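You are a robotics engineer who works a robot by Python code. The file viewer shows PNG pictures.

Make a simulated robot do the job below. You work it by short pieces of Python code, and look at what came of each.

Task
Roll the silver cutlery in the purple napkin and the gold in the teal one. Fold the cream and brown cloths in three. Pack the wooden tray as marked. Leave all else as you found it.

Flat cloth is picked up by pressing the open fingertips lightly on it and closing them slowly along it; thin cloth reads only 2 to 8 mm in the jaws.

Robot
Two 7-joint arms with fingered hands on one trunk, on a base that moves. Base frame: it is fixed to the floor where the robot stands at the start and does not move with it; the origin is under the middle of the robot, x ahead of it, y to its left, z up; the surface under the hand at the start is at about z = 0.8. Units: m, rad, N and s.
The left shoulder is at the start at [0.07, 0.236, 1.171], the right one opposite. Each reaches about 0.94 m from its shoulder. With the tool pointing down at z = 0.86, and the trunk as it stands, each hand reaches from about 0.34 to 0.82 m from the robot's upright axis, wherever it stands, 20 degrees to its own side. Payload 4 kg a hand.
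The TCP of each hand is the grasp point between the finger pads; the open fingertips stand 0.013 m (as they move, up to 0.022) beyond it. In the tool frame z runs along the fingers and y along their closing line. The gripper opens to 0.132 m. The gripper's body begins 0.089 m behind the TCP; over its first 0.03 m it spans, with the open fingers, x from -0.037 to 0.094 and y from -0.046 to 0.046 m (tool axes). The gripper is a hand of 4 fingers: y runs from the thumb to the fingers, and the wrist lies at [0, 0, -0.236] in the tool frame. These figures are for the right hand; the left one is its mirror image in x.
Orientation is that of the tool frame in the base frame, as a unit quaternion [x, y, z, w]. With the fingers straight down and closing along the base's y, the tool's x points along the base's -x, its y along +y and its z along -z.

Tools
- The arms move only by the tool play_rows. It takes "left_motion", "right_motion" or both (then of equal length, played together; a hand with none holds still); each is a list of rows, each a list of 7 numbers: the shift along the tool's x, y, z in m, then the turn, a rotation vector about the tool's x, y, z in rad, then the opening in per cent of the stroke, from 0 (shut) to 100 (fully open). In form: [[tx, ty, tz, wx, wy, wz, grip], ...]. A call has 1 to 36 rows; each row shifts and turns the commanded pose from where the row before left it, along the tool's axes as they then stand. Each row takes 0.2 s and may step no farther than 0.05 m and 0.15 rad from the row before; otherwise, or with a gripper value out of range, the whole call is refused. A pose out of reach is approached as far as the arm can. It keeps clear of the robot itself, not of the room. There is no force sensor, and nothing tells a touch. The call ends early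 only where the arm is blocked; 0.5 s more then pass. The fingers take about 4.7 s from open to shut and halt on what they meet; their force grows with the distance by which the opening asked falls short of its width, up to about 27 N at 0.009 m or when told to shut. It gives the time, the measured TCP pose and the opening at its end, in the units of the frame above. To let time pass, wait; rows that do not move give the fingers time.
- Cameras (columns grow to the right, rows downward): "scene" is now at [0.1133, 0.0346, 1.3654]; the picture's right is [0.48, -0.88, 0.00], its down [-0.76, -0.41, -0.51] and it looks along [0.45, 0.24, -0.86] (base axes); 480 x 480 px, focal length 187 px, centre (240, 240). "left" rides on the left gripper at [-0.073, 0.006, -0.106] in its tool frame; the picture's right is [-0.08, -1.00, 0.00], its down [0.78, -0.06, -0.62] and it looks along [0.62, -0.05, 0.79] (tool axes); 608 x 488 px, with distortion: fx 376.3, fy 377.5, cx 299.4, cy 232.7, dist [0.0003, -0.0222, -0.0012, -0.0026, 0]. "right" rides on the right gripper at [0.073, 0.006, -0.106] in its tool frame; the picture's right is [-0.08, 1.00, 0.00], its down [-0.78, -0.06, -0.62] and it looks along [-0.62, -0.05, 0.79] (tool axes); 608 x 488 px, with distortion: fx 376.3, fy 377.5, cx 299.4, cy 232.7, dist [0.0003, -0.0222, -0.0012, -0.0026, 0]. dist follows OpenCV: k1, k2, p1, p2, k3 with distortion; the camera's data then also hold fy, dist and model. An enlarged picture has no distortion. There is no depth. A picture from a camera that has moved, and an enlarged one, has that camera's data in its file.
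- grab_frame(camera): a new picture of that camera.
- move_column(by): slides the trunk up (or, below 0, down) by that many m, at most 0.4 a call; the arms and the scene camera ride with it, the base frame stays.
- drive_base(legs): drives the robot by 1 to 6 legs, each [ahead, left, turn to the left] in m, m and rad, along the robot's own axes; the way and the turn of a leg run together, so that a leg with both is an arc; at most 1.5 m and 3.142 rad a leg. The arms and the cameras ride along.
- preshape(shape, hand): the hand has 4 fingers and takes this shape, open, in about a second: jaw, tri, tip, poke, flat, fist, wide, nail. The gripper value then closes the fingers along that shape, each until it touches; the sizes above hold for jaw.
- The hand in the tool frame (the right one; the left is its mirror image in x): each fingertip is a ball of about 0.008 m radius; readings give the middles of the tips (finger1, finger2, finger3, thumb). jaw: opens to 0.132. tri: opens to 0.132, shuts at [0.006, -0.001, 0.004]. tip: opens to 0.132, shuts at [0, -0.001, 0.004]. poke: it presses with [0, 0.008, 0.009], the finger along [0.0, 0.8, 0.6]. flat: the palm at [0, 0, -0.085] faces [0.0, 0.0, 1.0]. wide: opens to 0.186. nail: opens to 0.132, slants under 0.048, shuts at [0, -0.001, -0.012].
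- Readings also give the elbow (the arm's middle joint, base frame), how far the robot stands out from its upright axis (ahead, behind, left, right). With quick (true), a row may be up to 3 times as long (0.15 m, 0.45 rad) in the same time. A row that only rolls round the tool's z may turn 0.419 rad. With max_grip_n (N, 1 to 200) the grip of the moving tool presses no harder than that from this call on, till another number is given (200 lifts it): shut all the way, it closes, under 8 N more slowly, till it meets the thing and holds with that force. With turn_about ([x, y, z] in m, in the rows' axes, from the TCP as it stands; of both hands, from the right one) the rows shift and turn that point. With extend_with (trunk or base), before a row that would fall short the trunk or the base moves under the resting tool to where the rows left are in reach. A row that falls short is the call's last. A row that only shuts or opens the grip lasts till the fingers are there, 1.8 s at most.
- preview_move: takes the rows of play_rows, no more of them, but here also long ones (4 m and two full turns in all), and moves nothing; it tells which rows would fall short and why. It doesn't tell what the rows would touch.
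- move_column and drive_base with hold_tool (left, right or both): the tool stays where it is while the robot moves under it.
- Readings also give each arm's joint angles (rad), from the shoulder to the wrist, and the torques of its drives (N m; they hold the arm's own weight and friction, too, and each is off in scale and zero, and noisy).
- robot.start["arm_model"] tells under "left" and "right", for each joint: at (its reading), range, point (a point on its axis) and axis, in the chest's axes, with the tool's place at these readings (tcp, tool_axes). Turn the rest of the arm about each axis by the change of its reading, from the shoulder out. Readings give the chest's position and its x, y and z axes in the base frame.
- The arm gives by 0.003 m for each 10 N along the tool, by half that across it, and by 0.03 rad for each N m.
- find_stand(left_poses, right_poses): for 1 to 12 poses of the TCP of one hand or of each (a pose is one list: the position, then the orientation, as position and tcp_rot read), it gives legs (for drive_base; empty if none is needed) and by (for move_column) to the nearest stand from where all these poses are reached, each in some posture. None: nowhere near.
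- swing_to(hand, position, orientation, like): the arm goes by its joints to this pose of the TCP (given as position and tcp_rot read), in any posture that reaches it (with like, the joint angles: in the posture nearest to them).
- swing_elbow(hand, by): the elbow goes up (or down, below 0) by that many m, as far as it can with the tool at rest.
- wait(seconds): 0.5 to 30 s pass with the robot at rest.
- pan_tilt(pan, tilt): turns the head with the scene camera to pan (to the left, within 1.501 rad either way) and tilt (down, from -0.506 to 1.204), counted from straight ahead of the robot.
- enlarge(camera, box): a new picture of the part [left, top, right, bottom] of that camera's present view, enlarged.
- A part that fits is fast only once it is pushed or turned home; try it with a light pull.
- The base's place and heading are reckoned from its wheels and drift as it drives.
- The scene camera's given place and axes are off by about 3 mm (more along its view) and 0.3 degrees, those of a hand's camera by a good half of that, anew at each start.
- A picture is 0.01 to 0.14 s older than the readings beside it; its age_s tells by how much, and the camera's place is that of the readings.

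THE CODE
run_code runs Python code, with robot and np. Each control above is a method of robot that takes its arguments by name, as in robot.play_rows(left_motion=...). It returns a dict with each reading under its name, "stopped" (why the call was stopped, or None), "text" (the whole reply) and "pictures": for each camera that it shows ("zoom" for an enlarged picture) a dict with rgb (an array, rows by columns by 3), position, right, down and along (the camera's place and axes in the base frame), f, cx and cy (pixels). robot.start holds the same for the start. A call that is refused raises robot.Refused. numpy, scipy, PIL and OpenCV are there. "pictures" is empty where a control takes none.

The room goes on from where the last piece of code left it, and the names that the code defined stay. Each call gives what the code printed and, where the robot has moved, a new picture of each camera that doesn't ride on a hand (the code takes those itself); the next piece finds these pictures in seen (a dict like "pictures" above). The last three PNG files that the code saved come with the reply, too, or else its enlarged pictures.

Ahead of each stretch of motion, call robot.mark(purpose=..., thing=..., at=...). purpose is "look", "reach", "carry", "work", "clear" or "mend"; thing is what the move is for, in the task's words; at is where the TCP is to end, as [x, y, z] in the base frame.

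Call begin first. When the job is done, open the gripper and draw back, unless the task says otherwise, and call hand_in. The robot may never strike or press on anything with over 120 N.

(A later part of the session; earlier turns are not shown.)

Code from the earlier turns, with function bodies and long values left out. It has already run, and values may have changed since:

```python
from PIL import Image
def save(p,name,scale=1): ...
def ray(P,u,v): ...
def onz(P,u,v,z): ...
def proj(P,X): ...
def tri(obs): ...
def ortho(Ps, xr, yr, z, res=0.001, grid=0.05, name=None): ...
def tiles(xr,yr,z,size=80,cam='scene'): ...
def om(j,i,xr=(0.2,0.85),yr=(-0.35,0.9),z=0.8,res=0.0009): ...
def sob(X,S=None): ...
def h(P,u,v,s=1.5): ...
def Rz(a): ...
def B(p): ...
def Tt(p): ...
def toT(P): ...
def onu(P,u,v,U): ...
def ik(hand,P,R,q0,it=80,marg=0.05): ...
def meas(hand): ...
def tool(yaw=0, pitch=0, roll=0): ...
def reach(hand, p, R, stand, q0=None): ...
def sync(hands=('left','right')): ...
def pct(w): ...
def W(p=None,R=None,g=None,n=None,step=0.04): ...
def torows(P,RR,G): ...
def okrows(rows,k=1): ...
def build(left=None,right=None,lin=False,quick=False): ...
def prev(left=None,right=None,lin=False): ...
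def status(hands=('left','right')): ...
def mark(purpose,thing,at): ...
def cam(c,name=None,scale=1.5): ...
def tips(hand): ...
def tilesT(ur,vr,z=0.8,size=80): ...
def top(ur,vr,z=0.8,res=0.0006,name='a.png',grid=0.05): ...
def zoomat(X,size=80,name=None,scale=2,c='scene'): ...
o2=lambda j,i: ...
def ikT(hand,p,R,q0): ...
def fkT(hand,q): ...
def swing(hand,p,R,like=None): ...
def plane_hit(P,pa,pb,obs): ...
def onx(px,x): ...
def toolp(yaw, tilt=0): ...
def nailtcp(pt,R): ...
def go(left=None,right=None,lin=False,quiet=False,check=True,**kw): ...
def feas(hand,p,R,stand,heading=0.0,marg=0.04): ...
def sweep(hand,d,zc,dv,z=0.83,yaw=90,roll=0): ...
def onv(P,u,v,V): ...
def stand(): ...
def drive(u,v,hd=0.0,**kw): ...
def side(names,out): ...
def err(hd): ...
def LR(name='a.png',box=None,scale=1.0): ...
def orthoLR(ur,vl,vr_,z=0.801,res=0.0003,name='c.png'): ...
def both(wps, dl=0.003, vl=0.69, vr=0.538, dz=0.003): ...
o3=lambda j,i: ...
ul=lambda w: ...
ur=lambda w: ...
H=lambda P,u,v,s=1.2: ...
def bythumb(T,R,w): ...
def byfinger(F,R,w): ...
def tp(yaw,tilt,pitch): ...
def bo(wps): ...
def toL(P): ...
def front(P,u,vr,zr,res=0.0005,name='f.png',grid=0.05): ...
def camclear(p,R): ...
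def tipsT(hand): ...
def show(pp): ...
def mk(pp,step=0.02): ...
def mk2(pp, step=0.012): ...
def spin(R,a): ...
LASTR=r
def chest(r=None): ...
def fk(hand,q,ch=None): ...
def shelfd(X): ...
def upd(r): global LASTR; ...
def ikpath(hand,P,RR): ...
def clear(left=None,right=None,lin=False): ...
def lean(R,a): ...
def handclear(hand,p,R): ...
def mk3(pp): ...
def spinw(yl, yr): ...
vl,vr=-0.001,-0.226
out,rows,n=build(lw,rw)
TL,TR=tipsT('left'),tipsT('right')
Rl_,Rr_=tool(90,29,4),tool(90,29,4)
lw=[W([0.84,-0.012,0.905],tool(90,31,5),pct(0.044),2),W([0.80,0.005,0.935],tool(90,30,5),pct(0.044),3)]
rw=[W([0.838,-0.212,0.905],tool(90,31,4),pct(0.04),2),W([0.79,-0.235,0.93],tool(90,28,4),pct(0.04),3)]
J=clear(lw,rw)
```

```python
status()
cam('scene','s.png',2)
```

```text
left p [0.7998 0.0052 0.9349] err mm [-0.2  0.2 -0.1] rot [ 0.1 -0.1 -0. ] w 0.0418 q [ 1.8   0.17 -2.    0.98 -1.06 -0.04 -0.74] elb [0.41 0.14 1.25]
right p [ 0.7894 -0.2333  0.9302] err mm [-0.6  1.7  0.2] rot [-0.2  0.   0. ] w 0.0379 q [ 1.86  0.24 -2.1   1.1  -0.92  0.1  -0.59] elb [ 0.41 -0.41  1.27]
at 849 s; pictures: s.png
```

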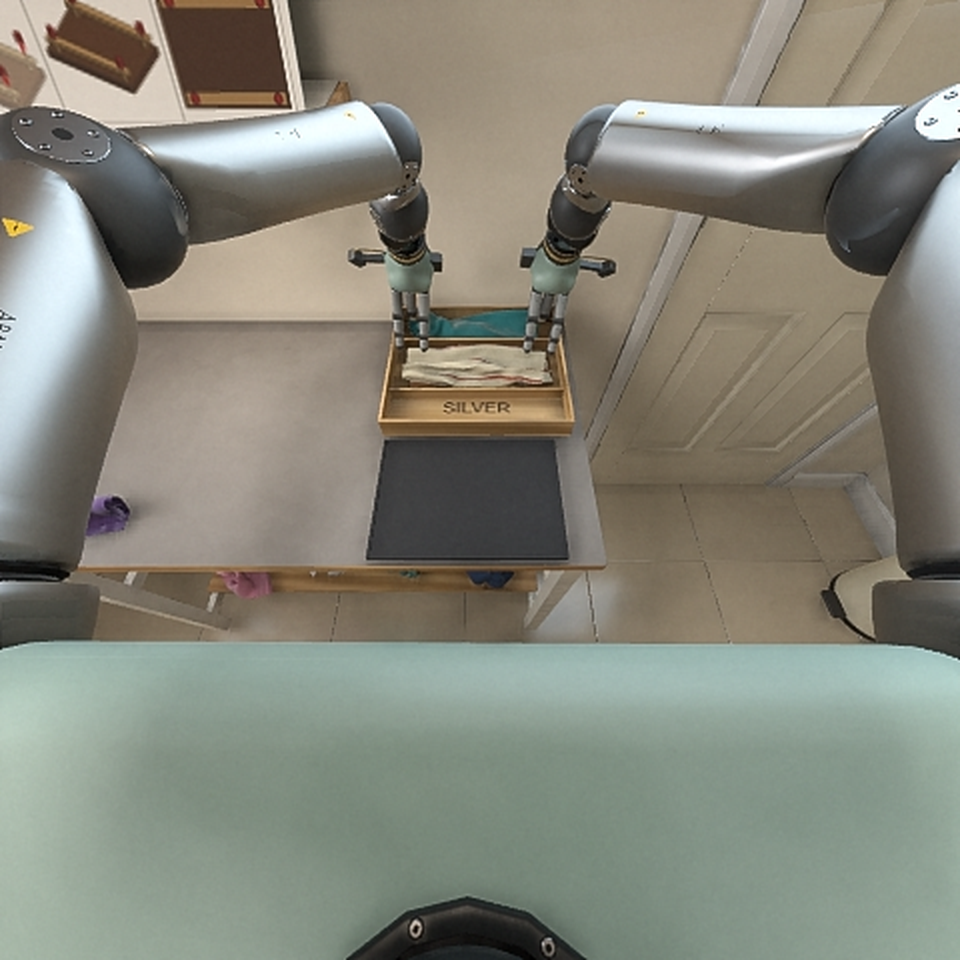

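```python
sv=stand()[1]
lw=[W([0.68,0.002,0.955],tool(90,15,2),pct(0.05)),W([0.45,sv+0.122,0.93],tool(90,0),pct(0.066))]
rw=[W([0.675,-0.24,0.952],tool(90,14,2),pct(0.05)),W([0.45,sv-0.122,0.93],tool(90,0),pct(0.066))]
J=clear(lw,rw); prev(lw,rw)
```

```text
left shelf gap J5 [0.025, 0.031, 0.04, 0.05, 0.062, 0.08, 0.101, 0.125, 0.15, 0.178, 0.207] J6 min 0.03
right shelf gap J5 [0.244, 0.246, 0.249, 0.252, 0.263, 0.276, 0.29, 0.305, 0.321, 0.338] J6 min 0.262
J5 separation min 0.228
preview 10 rows: every row is in reach
left fingertips at the last pose, as now bent (base frame): [[0.343, 0.063, 0.941], [0.416, 0.048, 0.924], [0.349, 0.017, 0.941], [0.477, 0.056, 0.926]]
right fingertips at the last pose, as now bent (base frame): [[0.376, -0.225, 0.941], [0.447, -0.194, 0.925], [0.371, -0.18, 0.941], [0.504, -0.187, 0.926]]
at 849 s; pictures: scene
```

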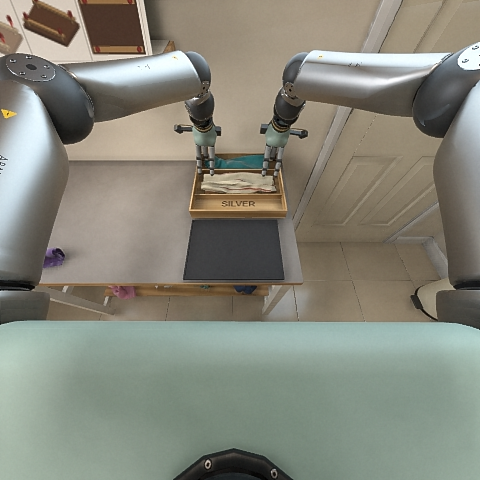

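```python
mark('clear','teal napkin roll',[0.45,sv-0.122,0.93])
go(left=lw,right=rw)
mark('reach','purple napkin roll with silver cutlery',[0.43,0.485,0.93])
drive(-0.012,0.608)
status()
Ps=top((0.30,0.50),(0.42,0.82),z=0.812,res=0.0004,name='a.png',grid=0.02)
```

```text
left p [ 0.449  -0.0019  0.9304] err mm [-1.   0.5  0.4] rot [-0.1 -0.2  0.3] w 0.0658 q [ 2.09  0.5  -2.01  2.09 -1.2   0.3  -0.03] elb [0.35 0.26 1.33]
right p [ 0.4488 -0.2455  0.929 ] err mm [-1.2  0.9 -1. ] rot [-0.3  0.   0.1] w 0.0653 q [ 2.06  0.53 -1.97  2.1  -1.24  0.29 -0.03] elb [ 0.36 -0.51  1.32]
stand [-0.017   0.6101  0.0172]
left p [0.4338 0.7343 0.9307] err mm [0. 0. 0.] rot [0. 0. 0.] w 0.0658 q [ 2.09  0.5  -2.01  2.09 -1.2   0.3  -0.03] elb [0.33 0.99 1.33]
right p [0.435  0.49   0.9295] err mm [0. 0. 0.] rot [0. 0. 0.] w 0.0653 q [ 2.06  0.53 -1.97  2.1  -1.24  0.29 -0.04] elb [0.34 0.23 1.32]
at 856 s; pictures: scene, a.png
```

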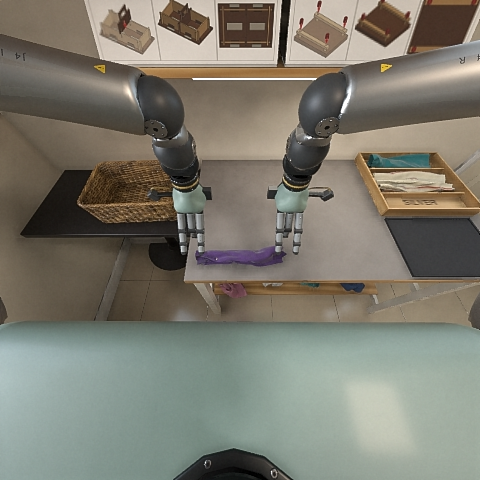

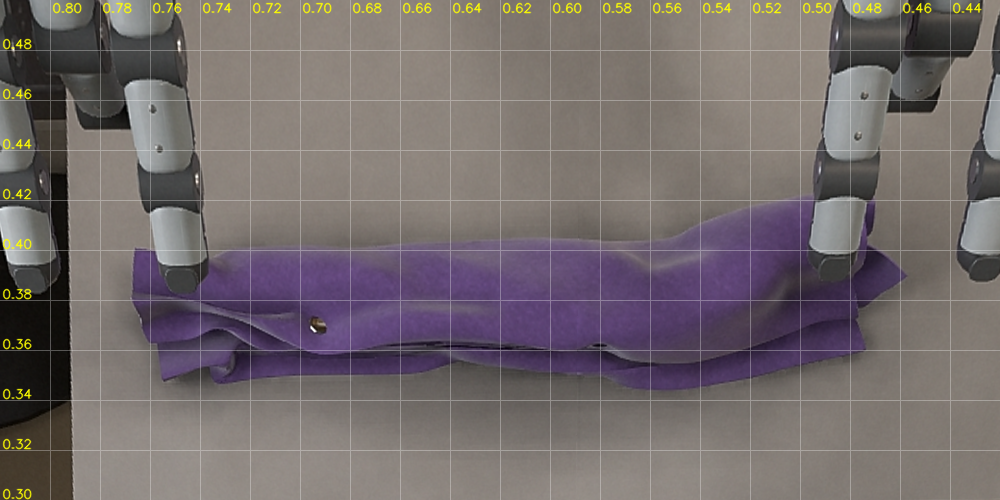

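```python
L=cam('left','l.png',1.5); R_=cam('right','r.png',1.5)
side(['l.png','r.png'],'c.png')
orthoLR((0.32,0.46),(0.64,0.80),(0.44,0.60),z=0.81,res=0.0003,name='d.png')
Z=zoomat([0.38,0.62,0.81],110,'z.png',2)
Image.open('c.png').save('c2.png'); Image.open('d.png').save('d2.png'); Image.open('z.png').save('z2.png')
```

```text
at 856 s; pictures: c2.png, d2.png, z2.png
```

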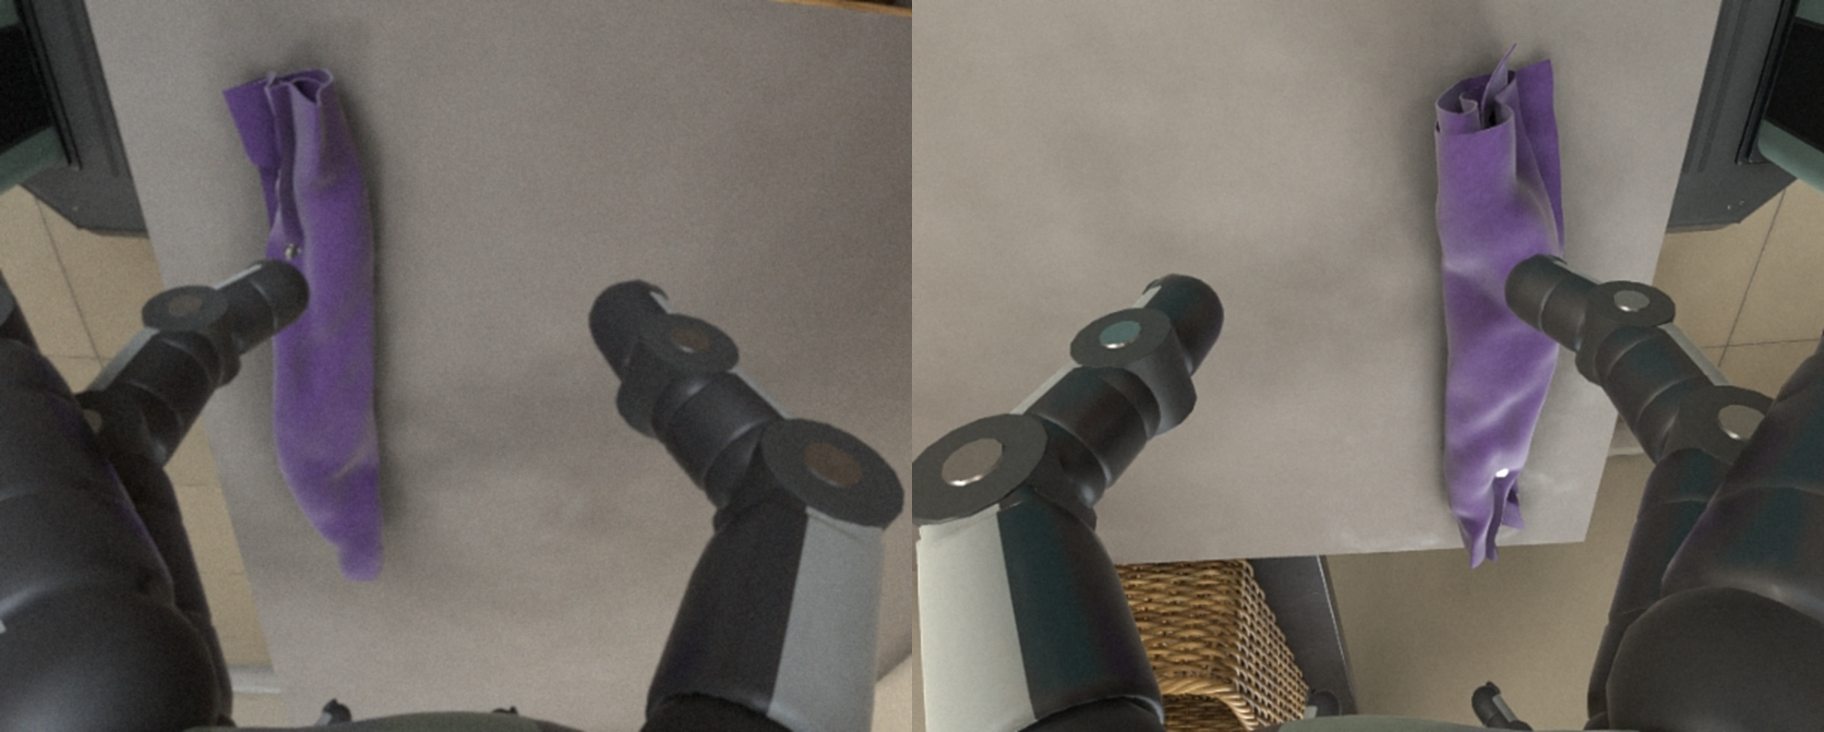

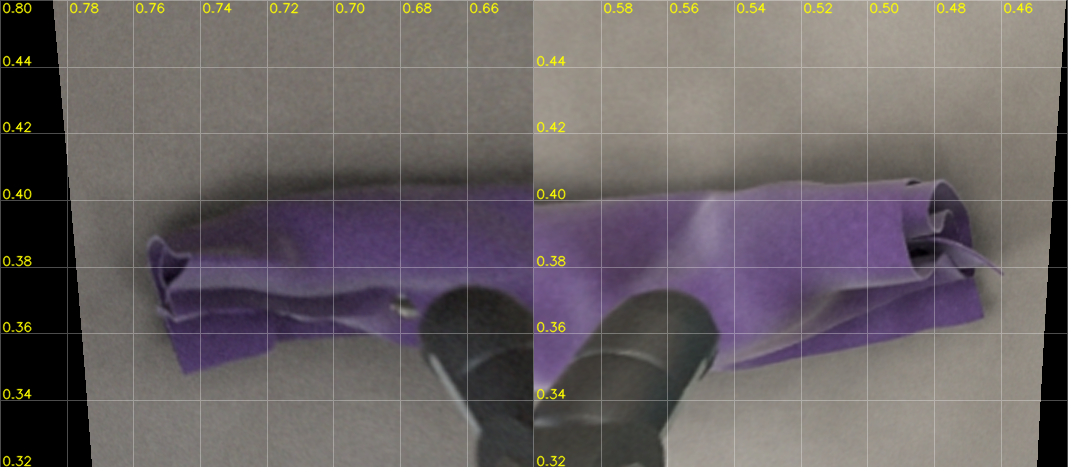

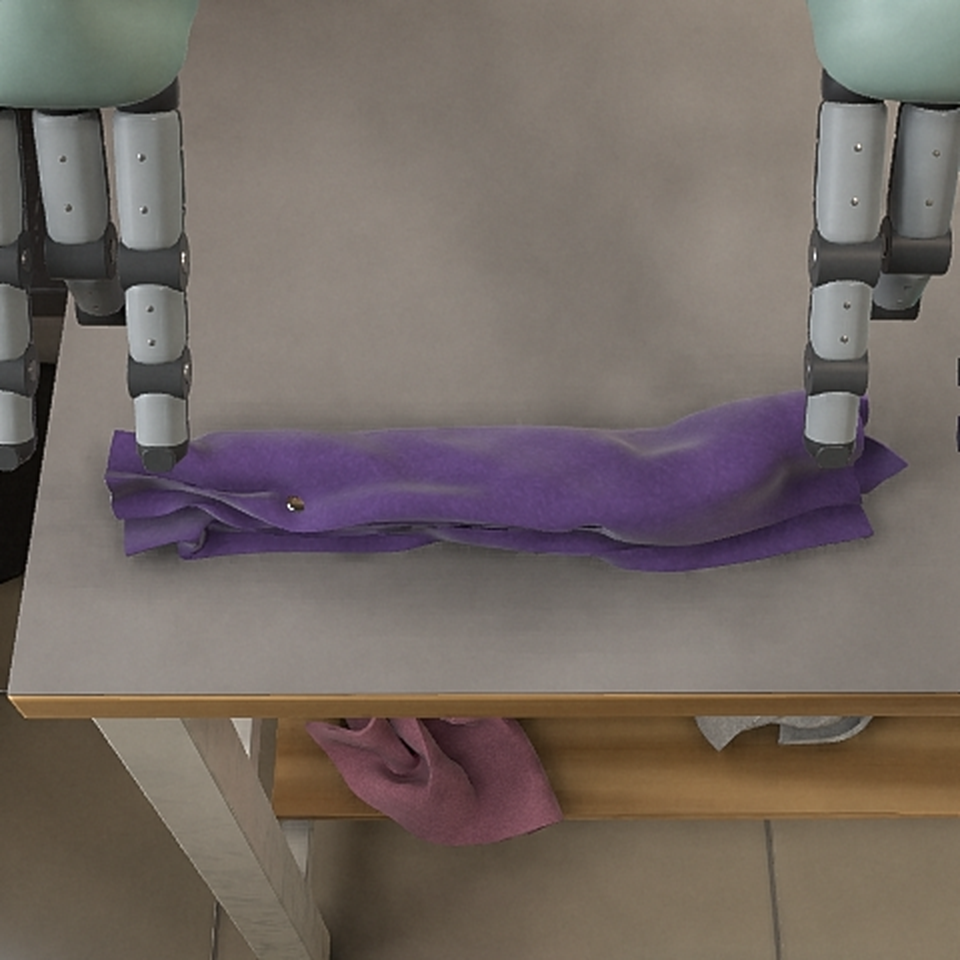

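```python
pl=np.array([0.376,0.728,0.8158]); pr=np.array([0.381,0.499,0.8132])
Rg=tool(90,-2)
mark('reach','purple napkin roll with silver cutlery',pr)
go(left=[W(pl+[0.004,0,0.05],Rg,pct(0.066)),W(pl+[0,0,0.012],Rg,step=0.02),W(pl,Rg,step=0.006)],
   right=[W(pr+[0.004,0,0.052],Rg,pct(0.066)),W(pr+[0,0,0.012],Rg,step=0.02),W(pr,Rg,step=0.006)],max_grip_n=20)
print(np.round(tips('left'),4)); print(np.round(tips('right'),4))
L=cam('left','l.png',1.5); R_=cam('right','r.png',1.5)
side(['l.png','r.png'],'c.png')
```

```text
left p [0.3761 0.7288 0.8167] err mm [0.1 0.8 0.9] rot [ 0.  -0.6  0.4] w 0.0658 q [ 1.86  0.45 -2.1   2.18 -1.09  0.01  0.08] elb [0.37 0.98 1.26]
right p [0.3803 0.4998 0.8136] err mm [-0.7  0.8  0.4] rot [-0.2 -0.   0. ] w 0.0654 q [ 1.82  0.48 -2.08  2.16 -1.13  0.01  0.07] elb [0.38 0.25 1.25]
[[0.2749 0.7509 0.8295]
 [0.3351 0.7276 0.8109]
 [0.2753 0.7051 0.8303]
 [0.418  0.7282 0.8119]]
[[0.2785 0.4767 0.8293]
 [0.3383 0.5007 0.8104]
 [0.2789 0.5227 0.8291]
 [0.4223 0.4998 0.8084]]
at 858 s; pictures: scene, c.png
```

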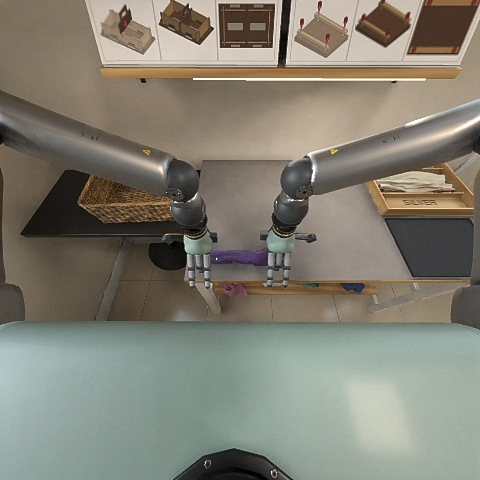

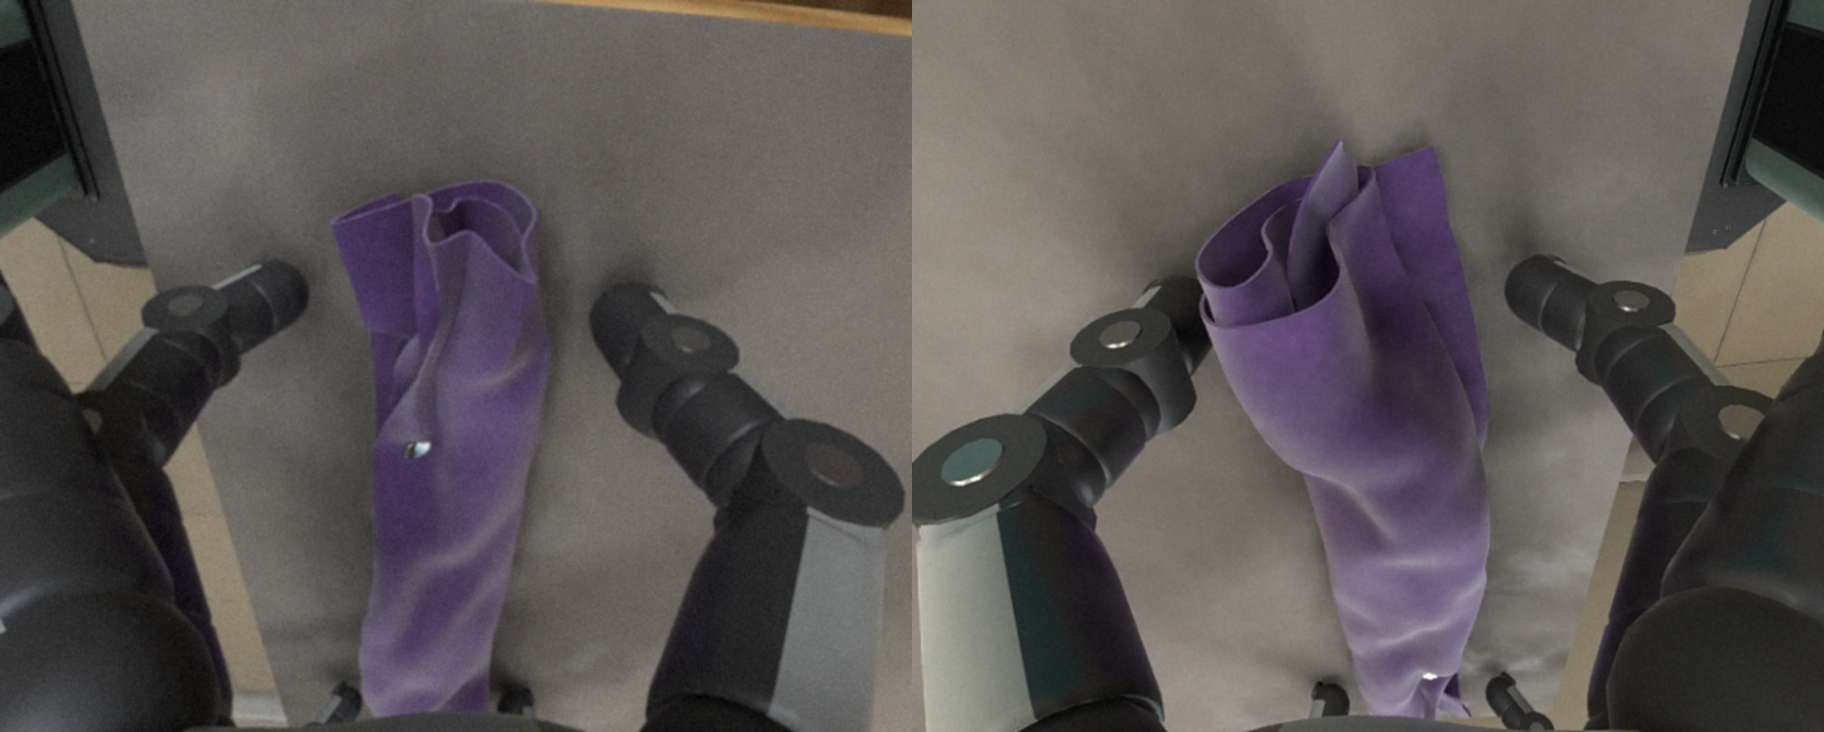

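```python
mark('work','purple napkin roll with silver cutlery',pr)
pl2=pl+[0.003,0,0]; pr2=pr+[0.004,0,0]
go(left=[W(pl2,Rg,pct(0.004),n=12),W(pl2,Rg,0,n=2)],right=[W(pr2,Rg,pct(0.004),n=12),W(pr2,Rg,0,n=2)],max_grip_n=20)
print(np.round(tips('left'),4)); print(np.round(tips('right'),4))
L=cam('left','l.png',1.5); R_=cam('right','r.png',1.5)
side(['l.png','r.png'],'c.png')
```

```text
left p [0.3788 0.7285 0.816 ] err mm [-0.2  0.5  0.2] rot [-0.1  0.  -0.2] w 0.0107 q [ 1.86  0.45 -2.1   2.16 -1.09  0.03  0.06] elb [0.37 0.98 1.26]
right p [0.3841 0.4996 0.8132] err mm [-0.9  0.6 -0. ] rot [-0.2  0.1  0. ] w 0.0091 q [ 1.82  0.48 -2.08  2.15 -1.13  0.02  0.06] elb [0.37 0.25 1.25]
[[0.29   0.7516 0.82  ]
 [0.3746 0.7287 0.8142]
 [0.29   0.7044 0.8198]
 [0.3937 0.7278 0.8139]]
[[0.3032 0.4761 0.8145]
 [0.3774 0.4993 0.8117]
 [0.3022 0.5223 0.8151]
 [0.395  0.5    0.8107]]
at 864 s; pictures: scene, c.png
```

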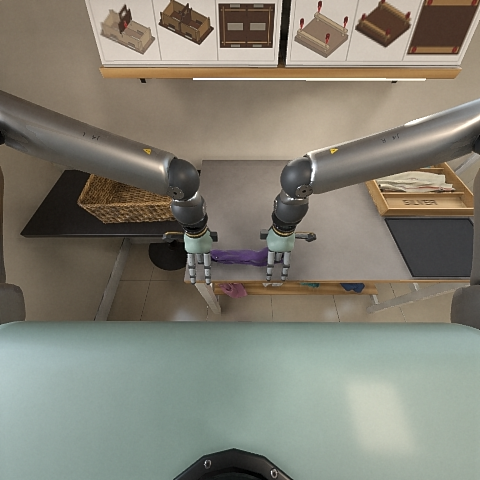

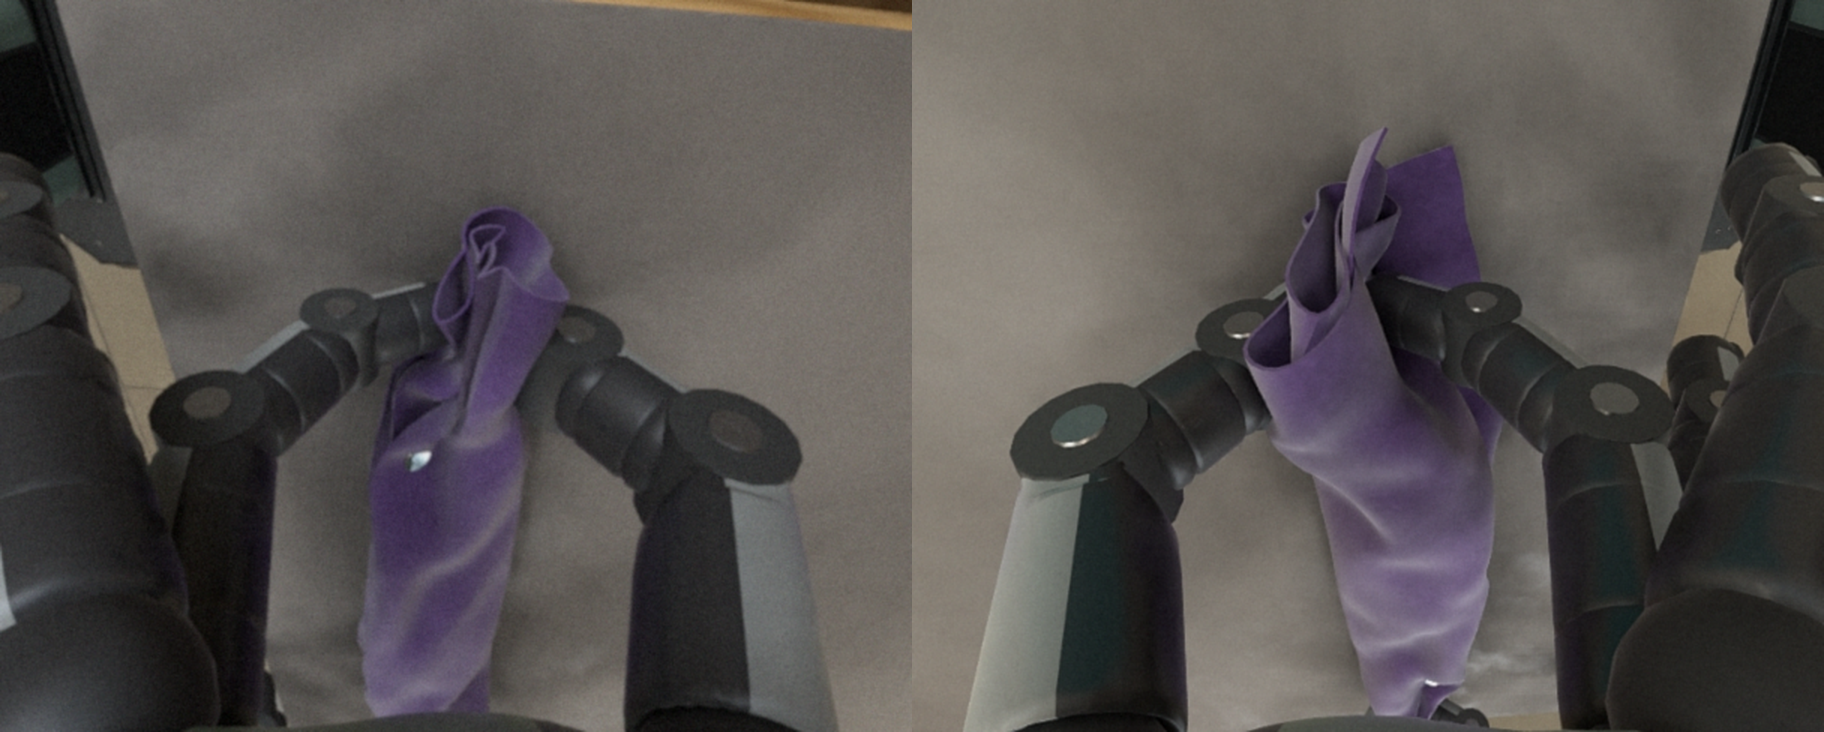

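```python
mark('carry','purple napkin roll with silver cutlery',pr2+[0.012,0,0.036])
Rg2=tool(90,0)
go(left=[W(pl2+[0.012,0,0.036],Rg2,step=0.008)],right=[W(pr2+[0.012,0,0.036],Rg2,step=0.008)],max_grip_n=20)
L=cam('left','l.png',1.5); R_=cam('right','r.png',1.5)
side(['l.png','r.png'],'c.png')
Z=zoomat([0.39,0.615,0.83],110,'z.png',2)
Image.open('c.png').save('c2.png'); Image.open('z.png').save('z2.png')
```

```text
left p [0.3904 0.7286 0.8515] err mm [-0.6  0.6 -0.3] rot [-0.2  0.2 -0.2] w 0.0095 q [ 1.93  0.48 -2.06  2.19 -1.13  0.08  0.07] elb [0.36 0.99 1.28]
right p [0.3968 0.4999 0.849 ] err mm [-0.2  0.9 -0.2] rot [-0.1  0.2 -0.1] w 0.0091 q [ 1.89  0.5  -2.03  2.18 -1.17  0.07  0.07] elb [0.37 0.24 1.27]
at 867 s; pictures: scene, z.png, c2.png, z2.png
```

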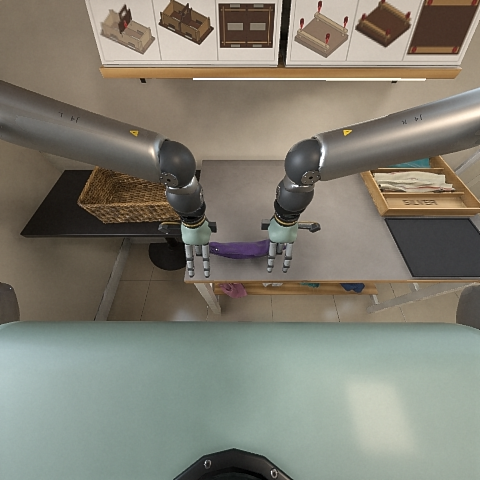

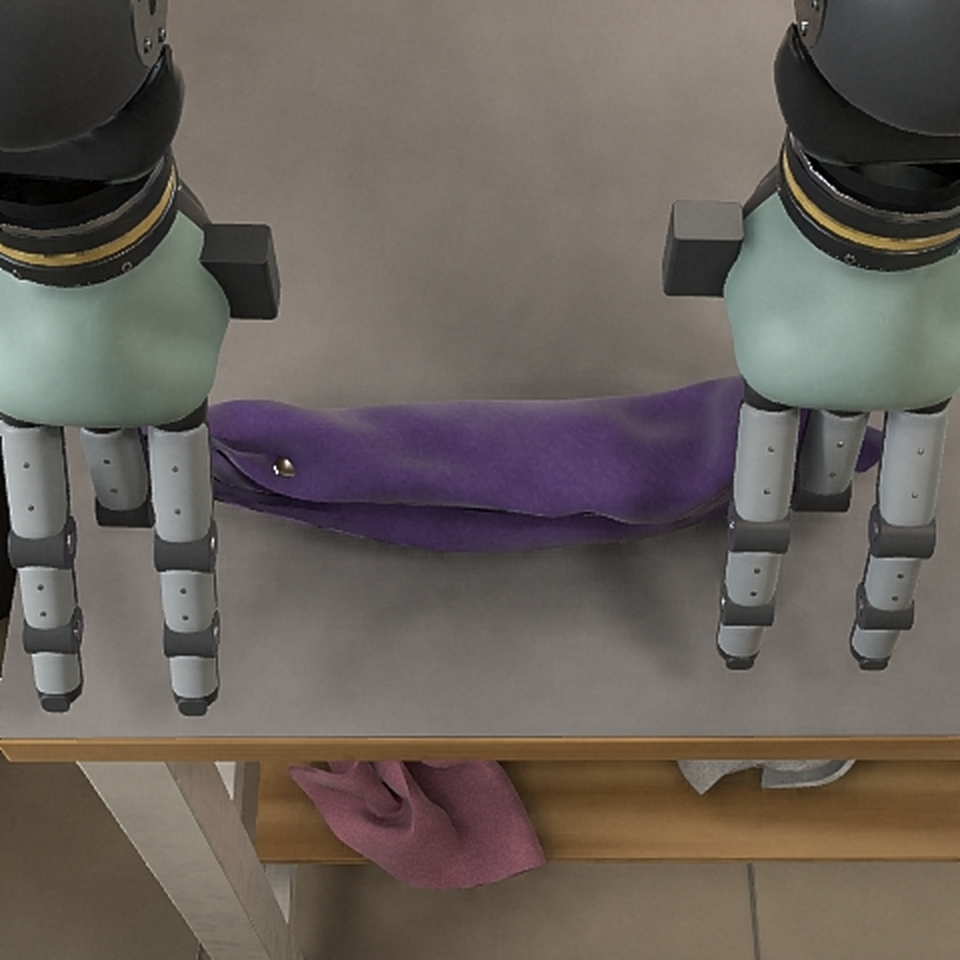

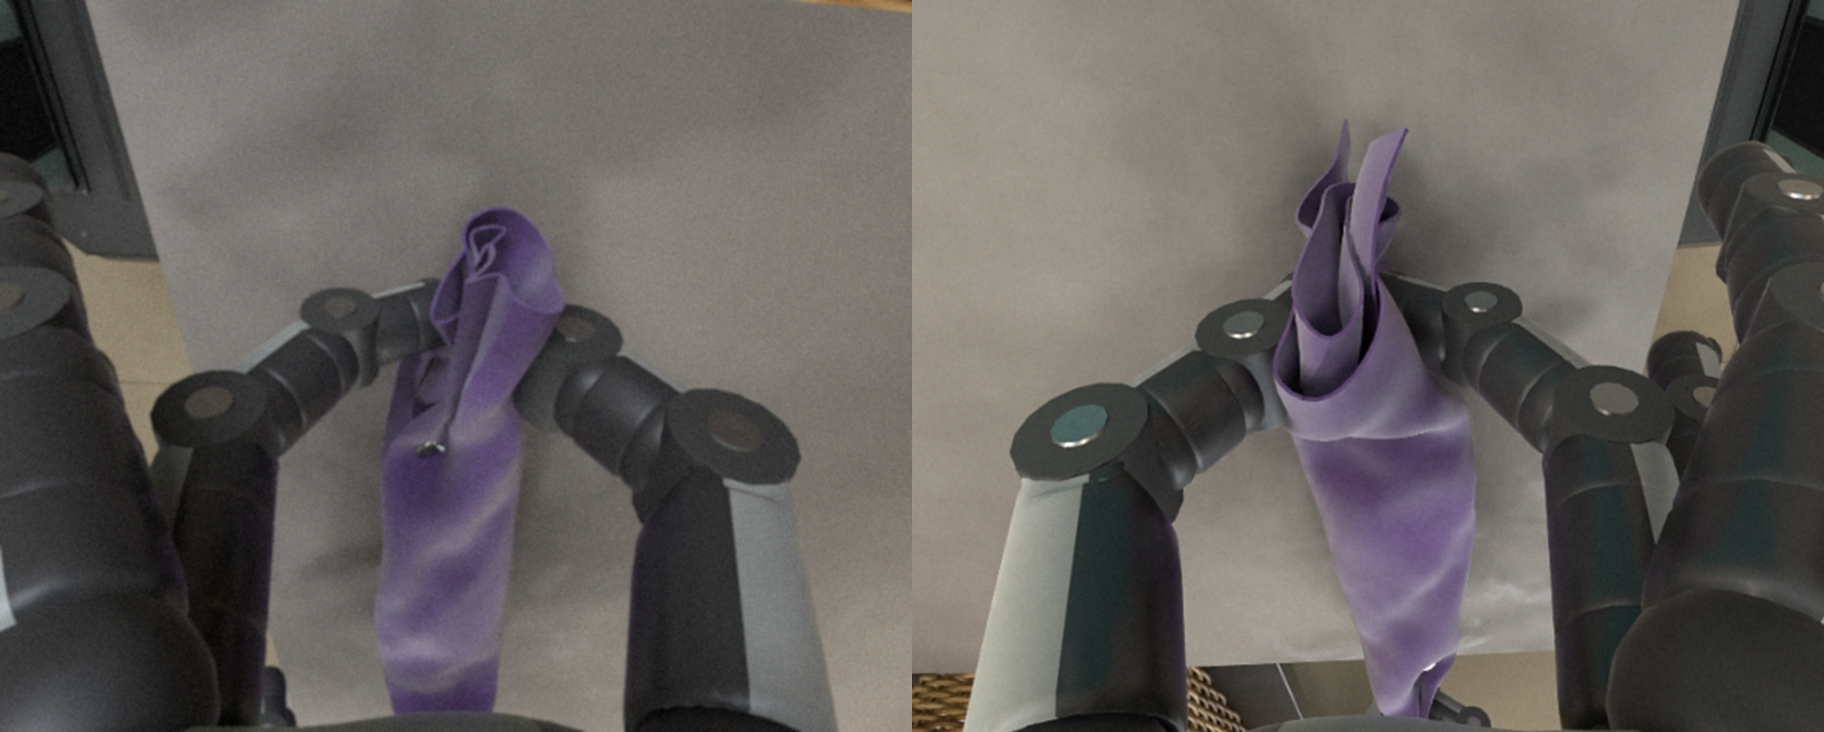

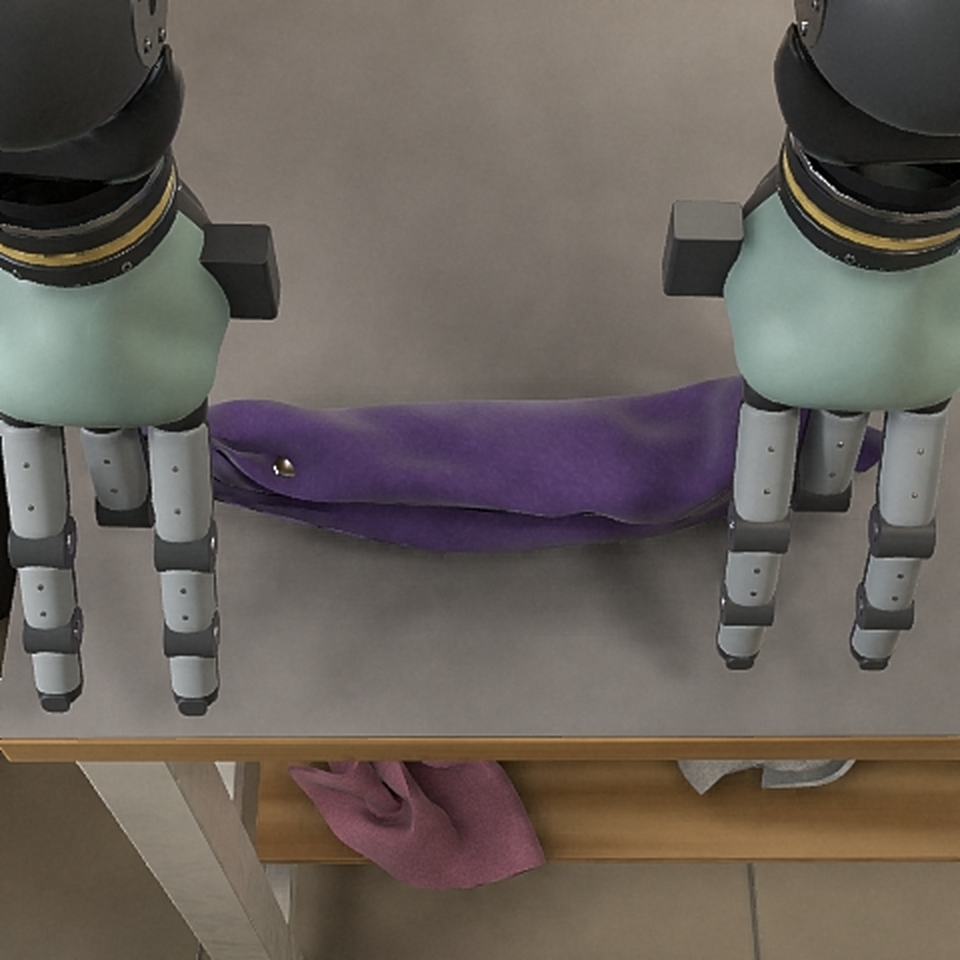

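```python
mark('carry','purple napkin roll with silver cutlery',[0.47,0.499,0.925])
go(left=[W([0.468,0.728,0.927],Rg2,step=0.018)],right=[W([0.472,0.499,0.925],Rg2,step=0.018)],max_grip_n=20)
Z=zoomat([0.47,0.615,0.90],120,'z.png',2)
print(LASTR['left_grip_width'],LASTR['right_grip_width'])
```

```text
left p [0.4674 0.7293 0.927 ] err mm [-0.6  1.3 -0. ] rot [-0.1 -0.1  0.3] w 0.0095 q [ 2.06  0.46 -2.02  1.96 -1.2   0.32 -0.12] elb [0.34 0.98 1.32]
right p [0.4715 0.5005 0.925 ] err mm [-0.5  1.5 -0. ] rot [-0.1  0.2 -0.1] w 0.0091 q [ 2.03  0.47 -1.99  1.94 -1.24  0.31 -0.12] elb [0.36 0.25 1.31]
0.0095 0.0091
at 869 s; pictures: scene, z.png
```

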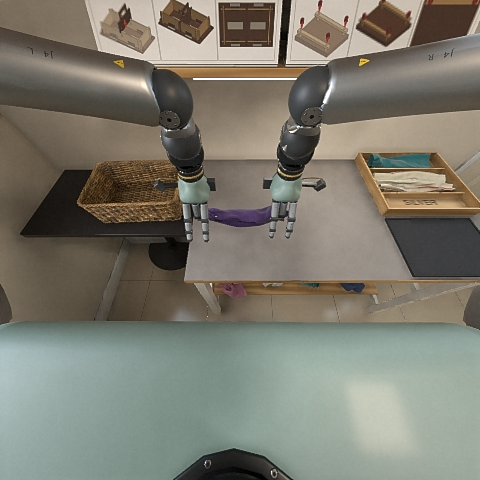

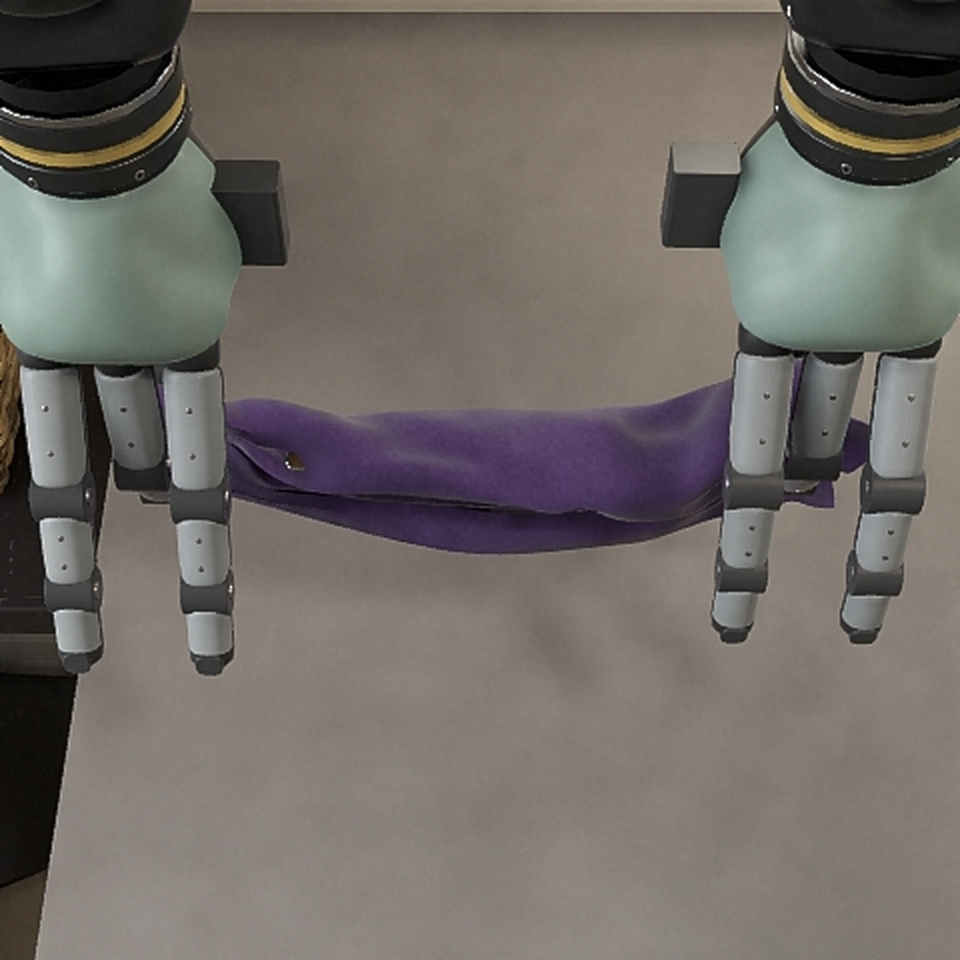

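```python
mark('carry','purple napkin roll with silver cutlery',[0.478,-0.226,0.925])
drive(-0.012,-0.112,0.003)
status()
Ps=top((0.50,0.92),(-0.33,0.12),z=0.85,res=0.0005,name='a.png',grid=0.02)
```

```text
Traceback (most recent call last):
  File "code272", line 2, in <module>
    drive(-0.012,-0.112,0.003)
    ~~~~~^^^^^^^^^^^^^^^^^^^^^
  File "code48", line 7, in drive
    r=upd(robot.drive_base(legs=[[float(d[0]),float(d[1]),float(th)]],**kw)); sync(); print('stand',np.round(stand(),4)); return r
          ~~~~~~~~~~~~~~~~^^^^^^^^^^^^^^^^^^^^^^^^^^^^^^^^^^^^^^^^^^^^^^^^^
Refused: the controller broke the call off; the robot may have moved
at 908 s; pictures: scene
```

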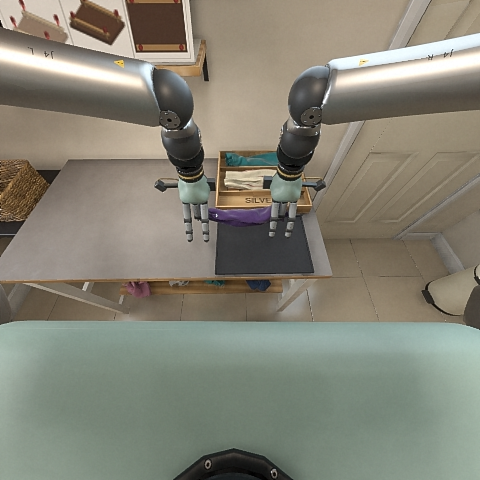

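```python
r=robot.grab_frame(camera='scene'); print(r.keys()); print(r['text'][:1500])
r=robot.wait(seconds=0.5); print(r['text'][:2500]); upd(r); print(stand())
sync(); status()
```

```text
dict_keys(['stopped', 'text', 'taken', 'pictures'])
taken
time: 908.9
left_position: [0.4554, 0.1478, 0.927]
left_tcp_rot: [0.746, -0.666, 0.002, -0.001]
left_grip_width: 0.0095
left_shape: tip
left_fingertips: [[-0.0228, 0.0889, -0.0009], [0.0002, 0.0051, 0.0015], [0.0244, 0.0888, -0.0006], [-0.0002, -0.0136, 0.003]]
left_joint angles: [2.059, 0.456, -2.016, 1.955, -1.204, 0.318, -0.117]
left_joint torques: [17.98, -1.31, 5.76, -2.68, -0.33, -0.11, -0.02]
left_elbow: [0.3072, 0.3831, 1.3241]
right_position: [0.4843, -0.0788, 0.9248]
right_tcp_rot: [0.744, -0.669, -0.001, 0.002]
right_grip_width: 0.009
right_shape: tip
right_fingertips: [[0.0226, 0.0765, 0.0043], [0.0003, 0.0066, 0.0017], [-0.023, 0.0781, 0.004], [-0.0001, -0.0116, 0.0023]]
right_joint angles: [2.032, 0.473, -1.988, 1.944, -1.241, 0.307, -0.12]
right_joint torques: [18.8, -1.6, 6.71, -2.26, -0.23, 0.02, 0.06]
right_elbow: [0.395, -0.3421, 1.315]
trunk travel left (down, up): [-0.663, 0.277]
robot x, y, heading: [-0.0122, -0.0189, 0.114]
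stands out: [0.54, 0.29, 0.44, 0.44]
chest position: [-0.0058, -0.0196, 1.1833]
chest axes: [[0.9929, 0.1189, -0.0039], [-0.1189, 0.9929, 0.0], [0.0039, 0.0004, 1.0]]
head pan, tilt: [0.002, 1.033]
(np.float64(-0.01437111867519315), np.float64(-0.01730667351120702), np.float64(-0.005785763000052624))
left p [0.4698 0.0923 0.927 ] err mm [0. 0. 0.] rot [0. 0. 0.] w 0.0095 q [ 2.06  0.46 -2.02  1.96 -1.2   0.32 -0.12] elb [0.35 0.34 1.32]
right p [ 0.4714 -0.1361  0.9248] err mm [0. 0. 0.] rot [0. 0. 0.] w 0.009 q [ 2.03  0.47 -1.99  1.94 -1.24  0.31 -0.12] elb [ 0.35 -0.39  1.31]
at 909 s; pictures: scene
```

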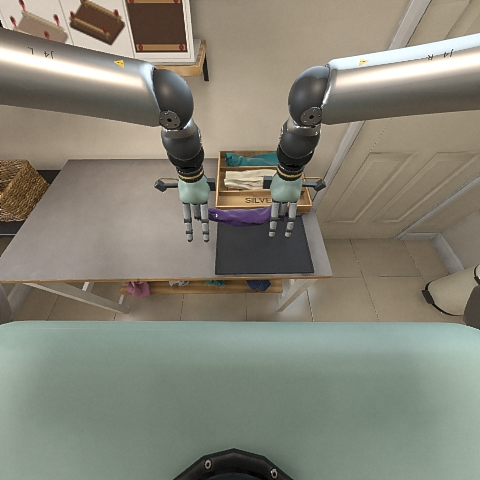

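```python
Ps=top((0.50,0.92),(-0.33,0.12),z=0.85,res=0.0005,name='a.png',grid=0.02)
Z=zoomat([0.52,-0.04,0.87],130,'z.png',2)
L=cam('left','l.png',1.5); R_=cam('right','r.png',1.5)
side(['l.png','r.png'],'c.png')
Image.open('a.png').save('a2.png');Image.open('z.png').save('z2.png');Image.open('c.png').save('c2.png')
```

```text
at 909 s; pictures: a2.png, z2.png, c2.png
```

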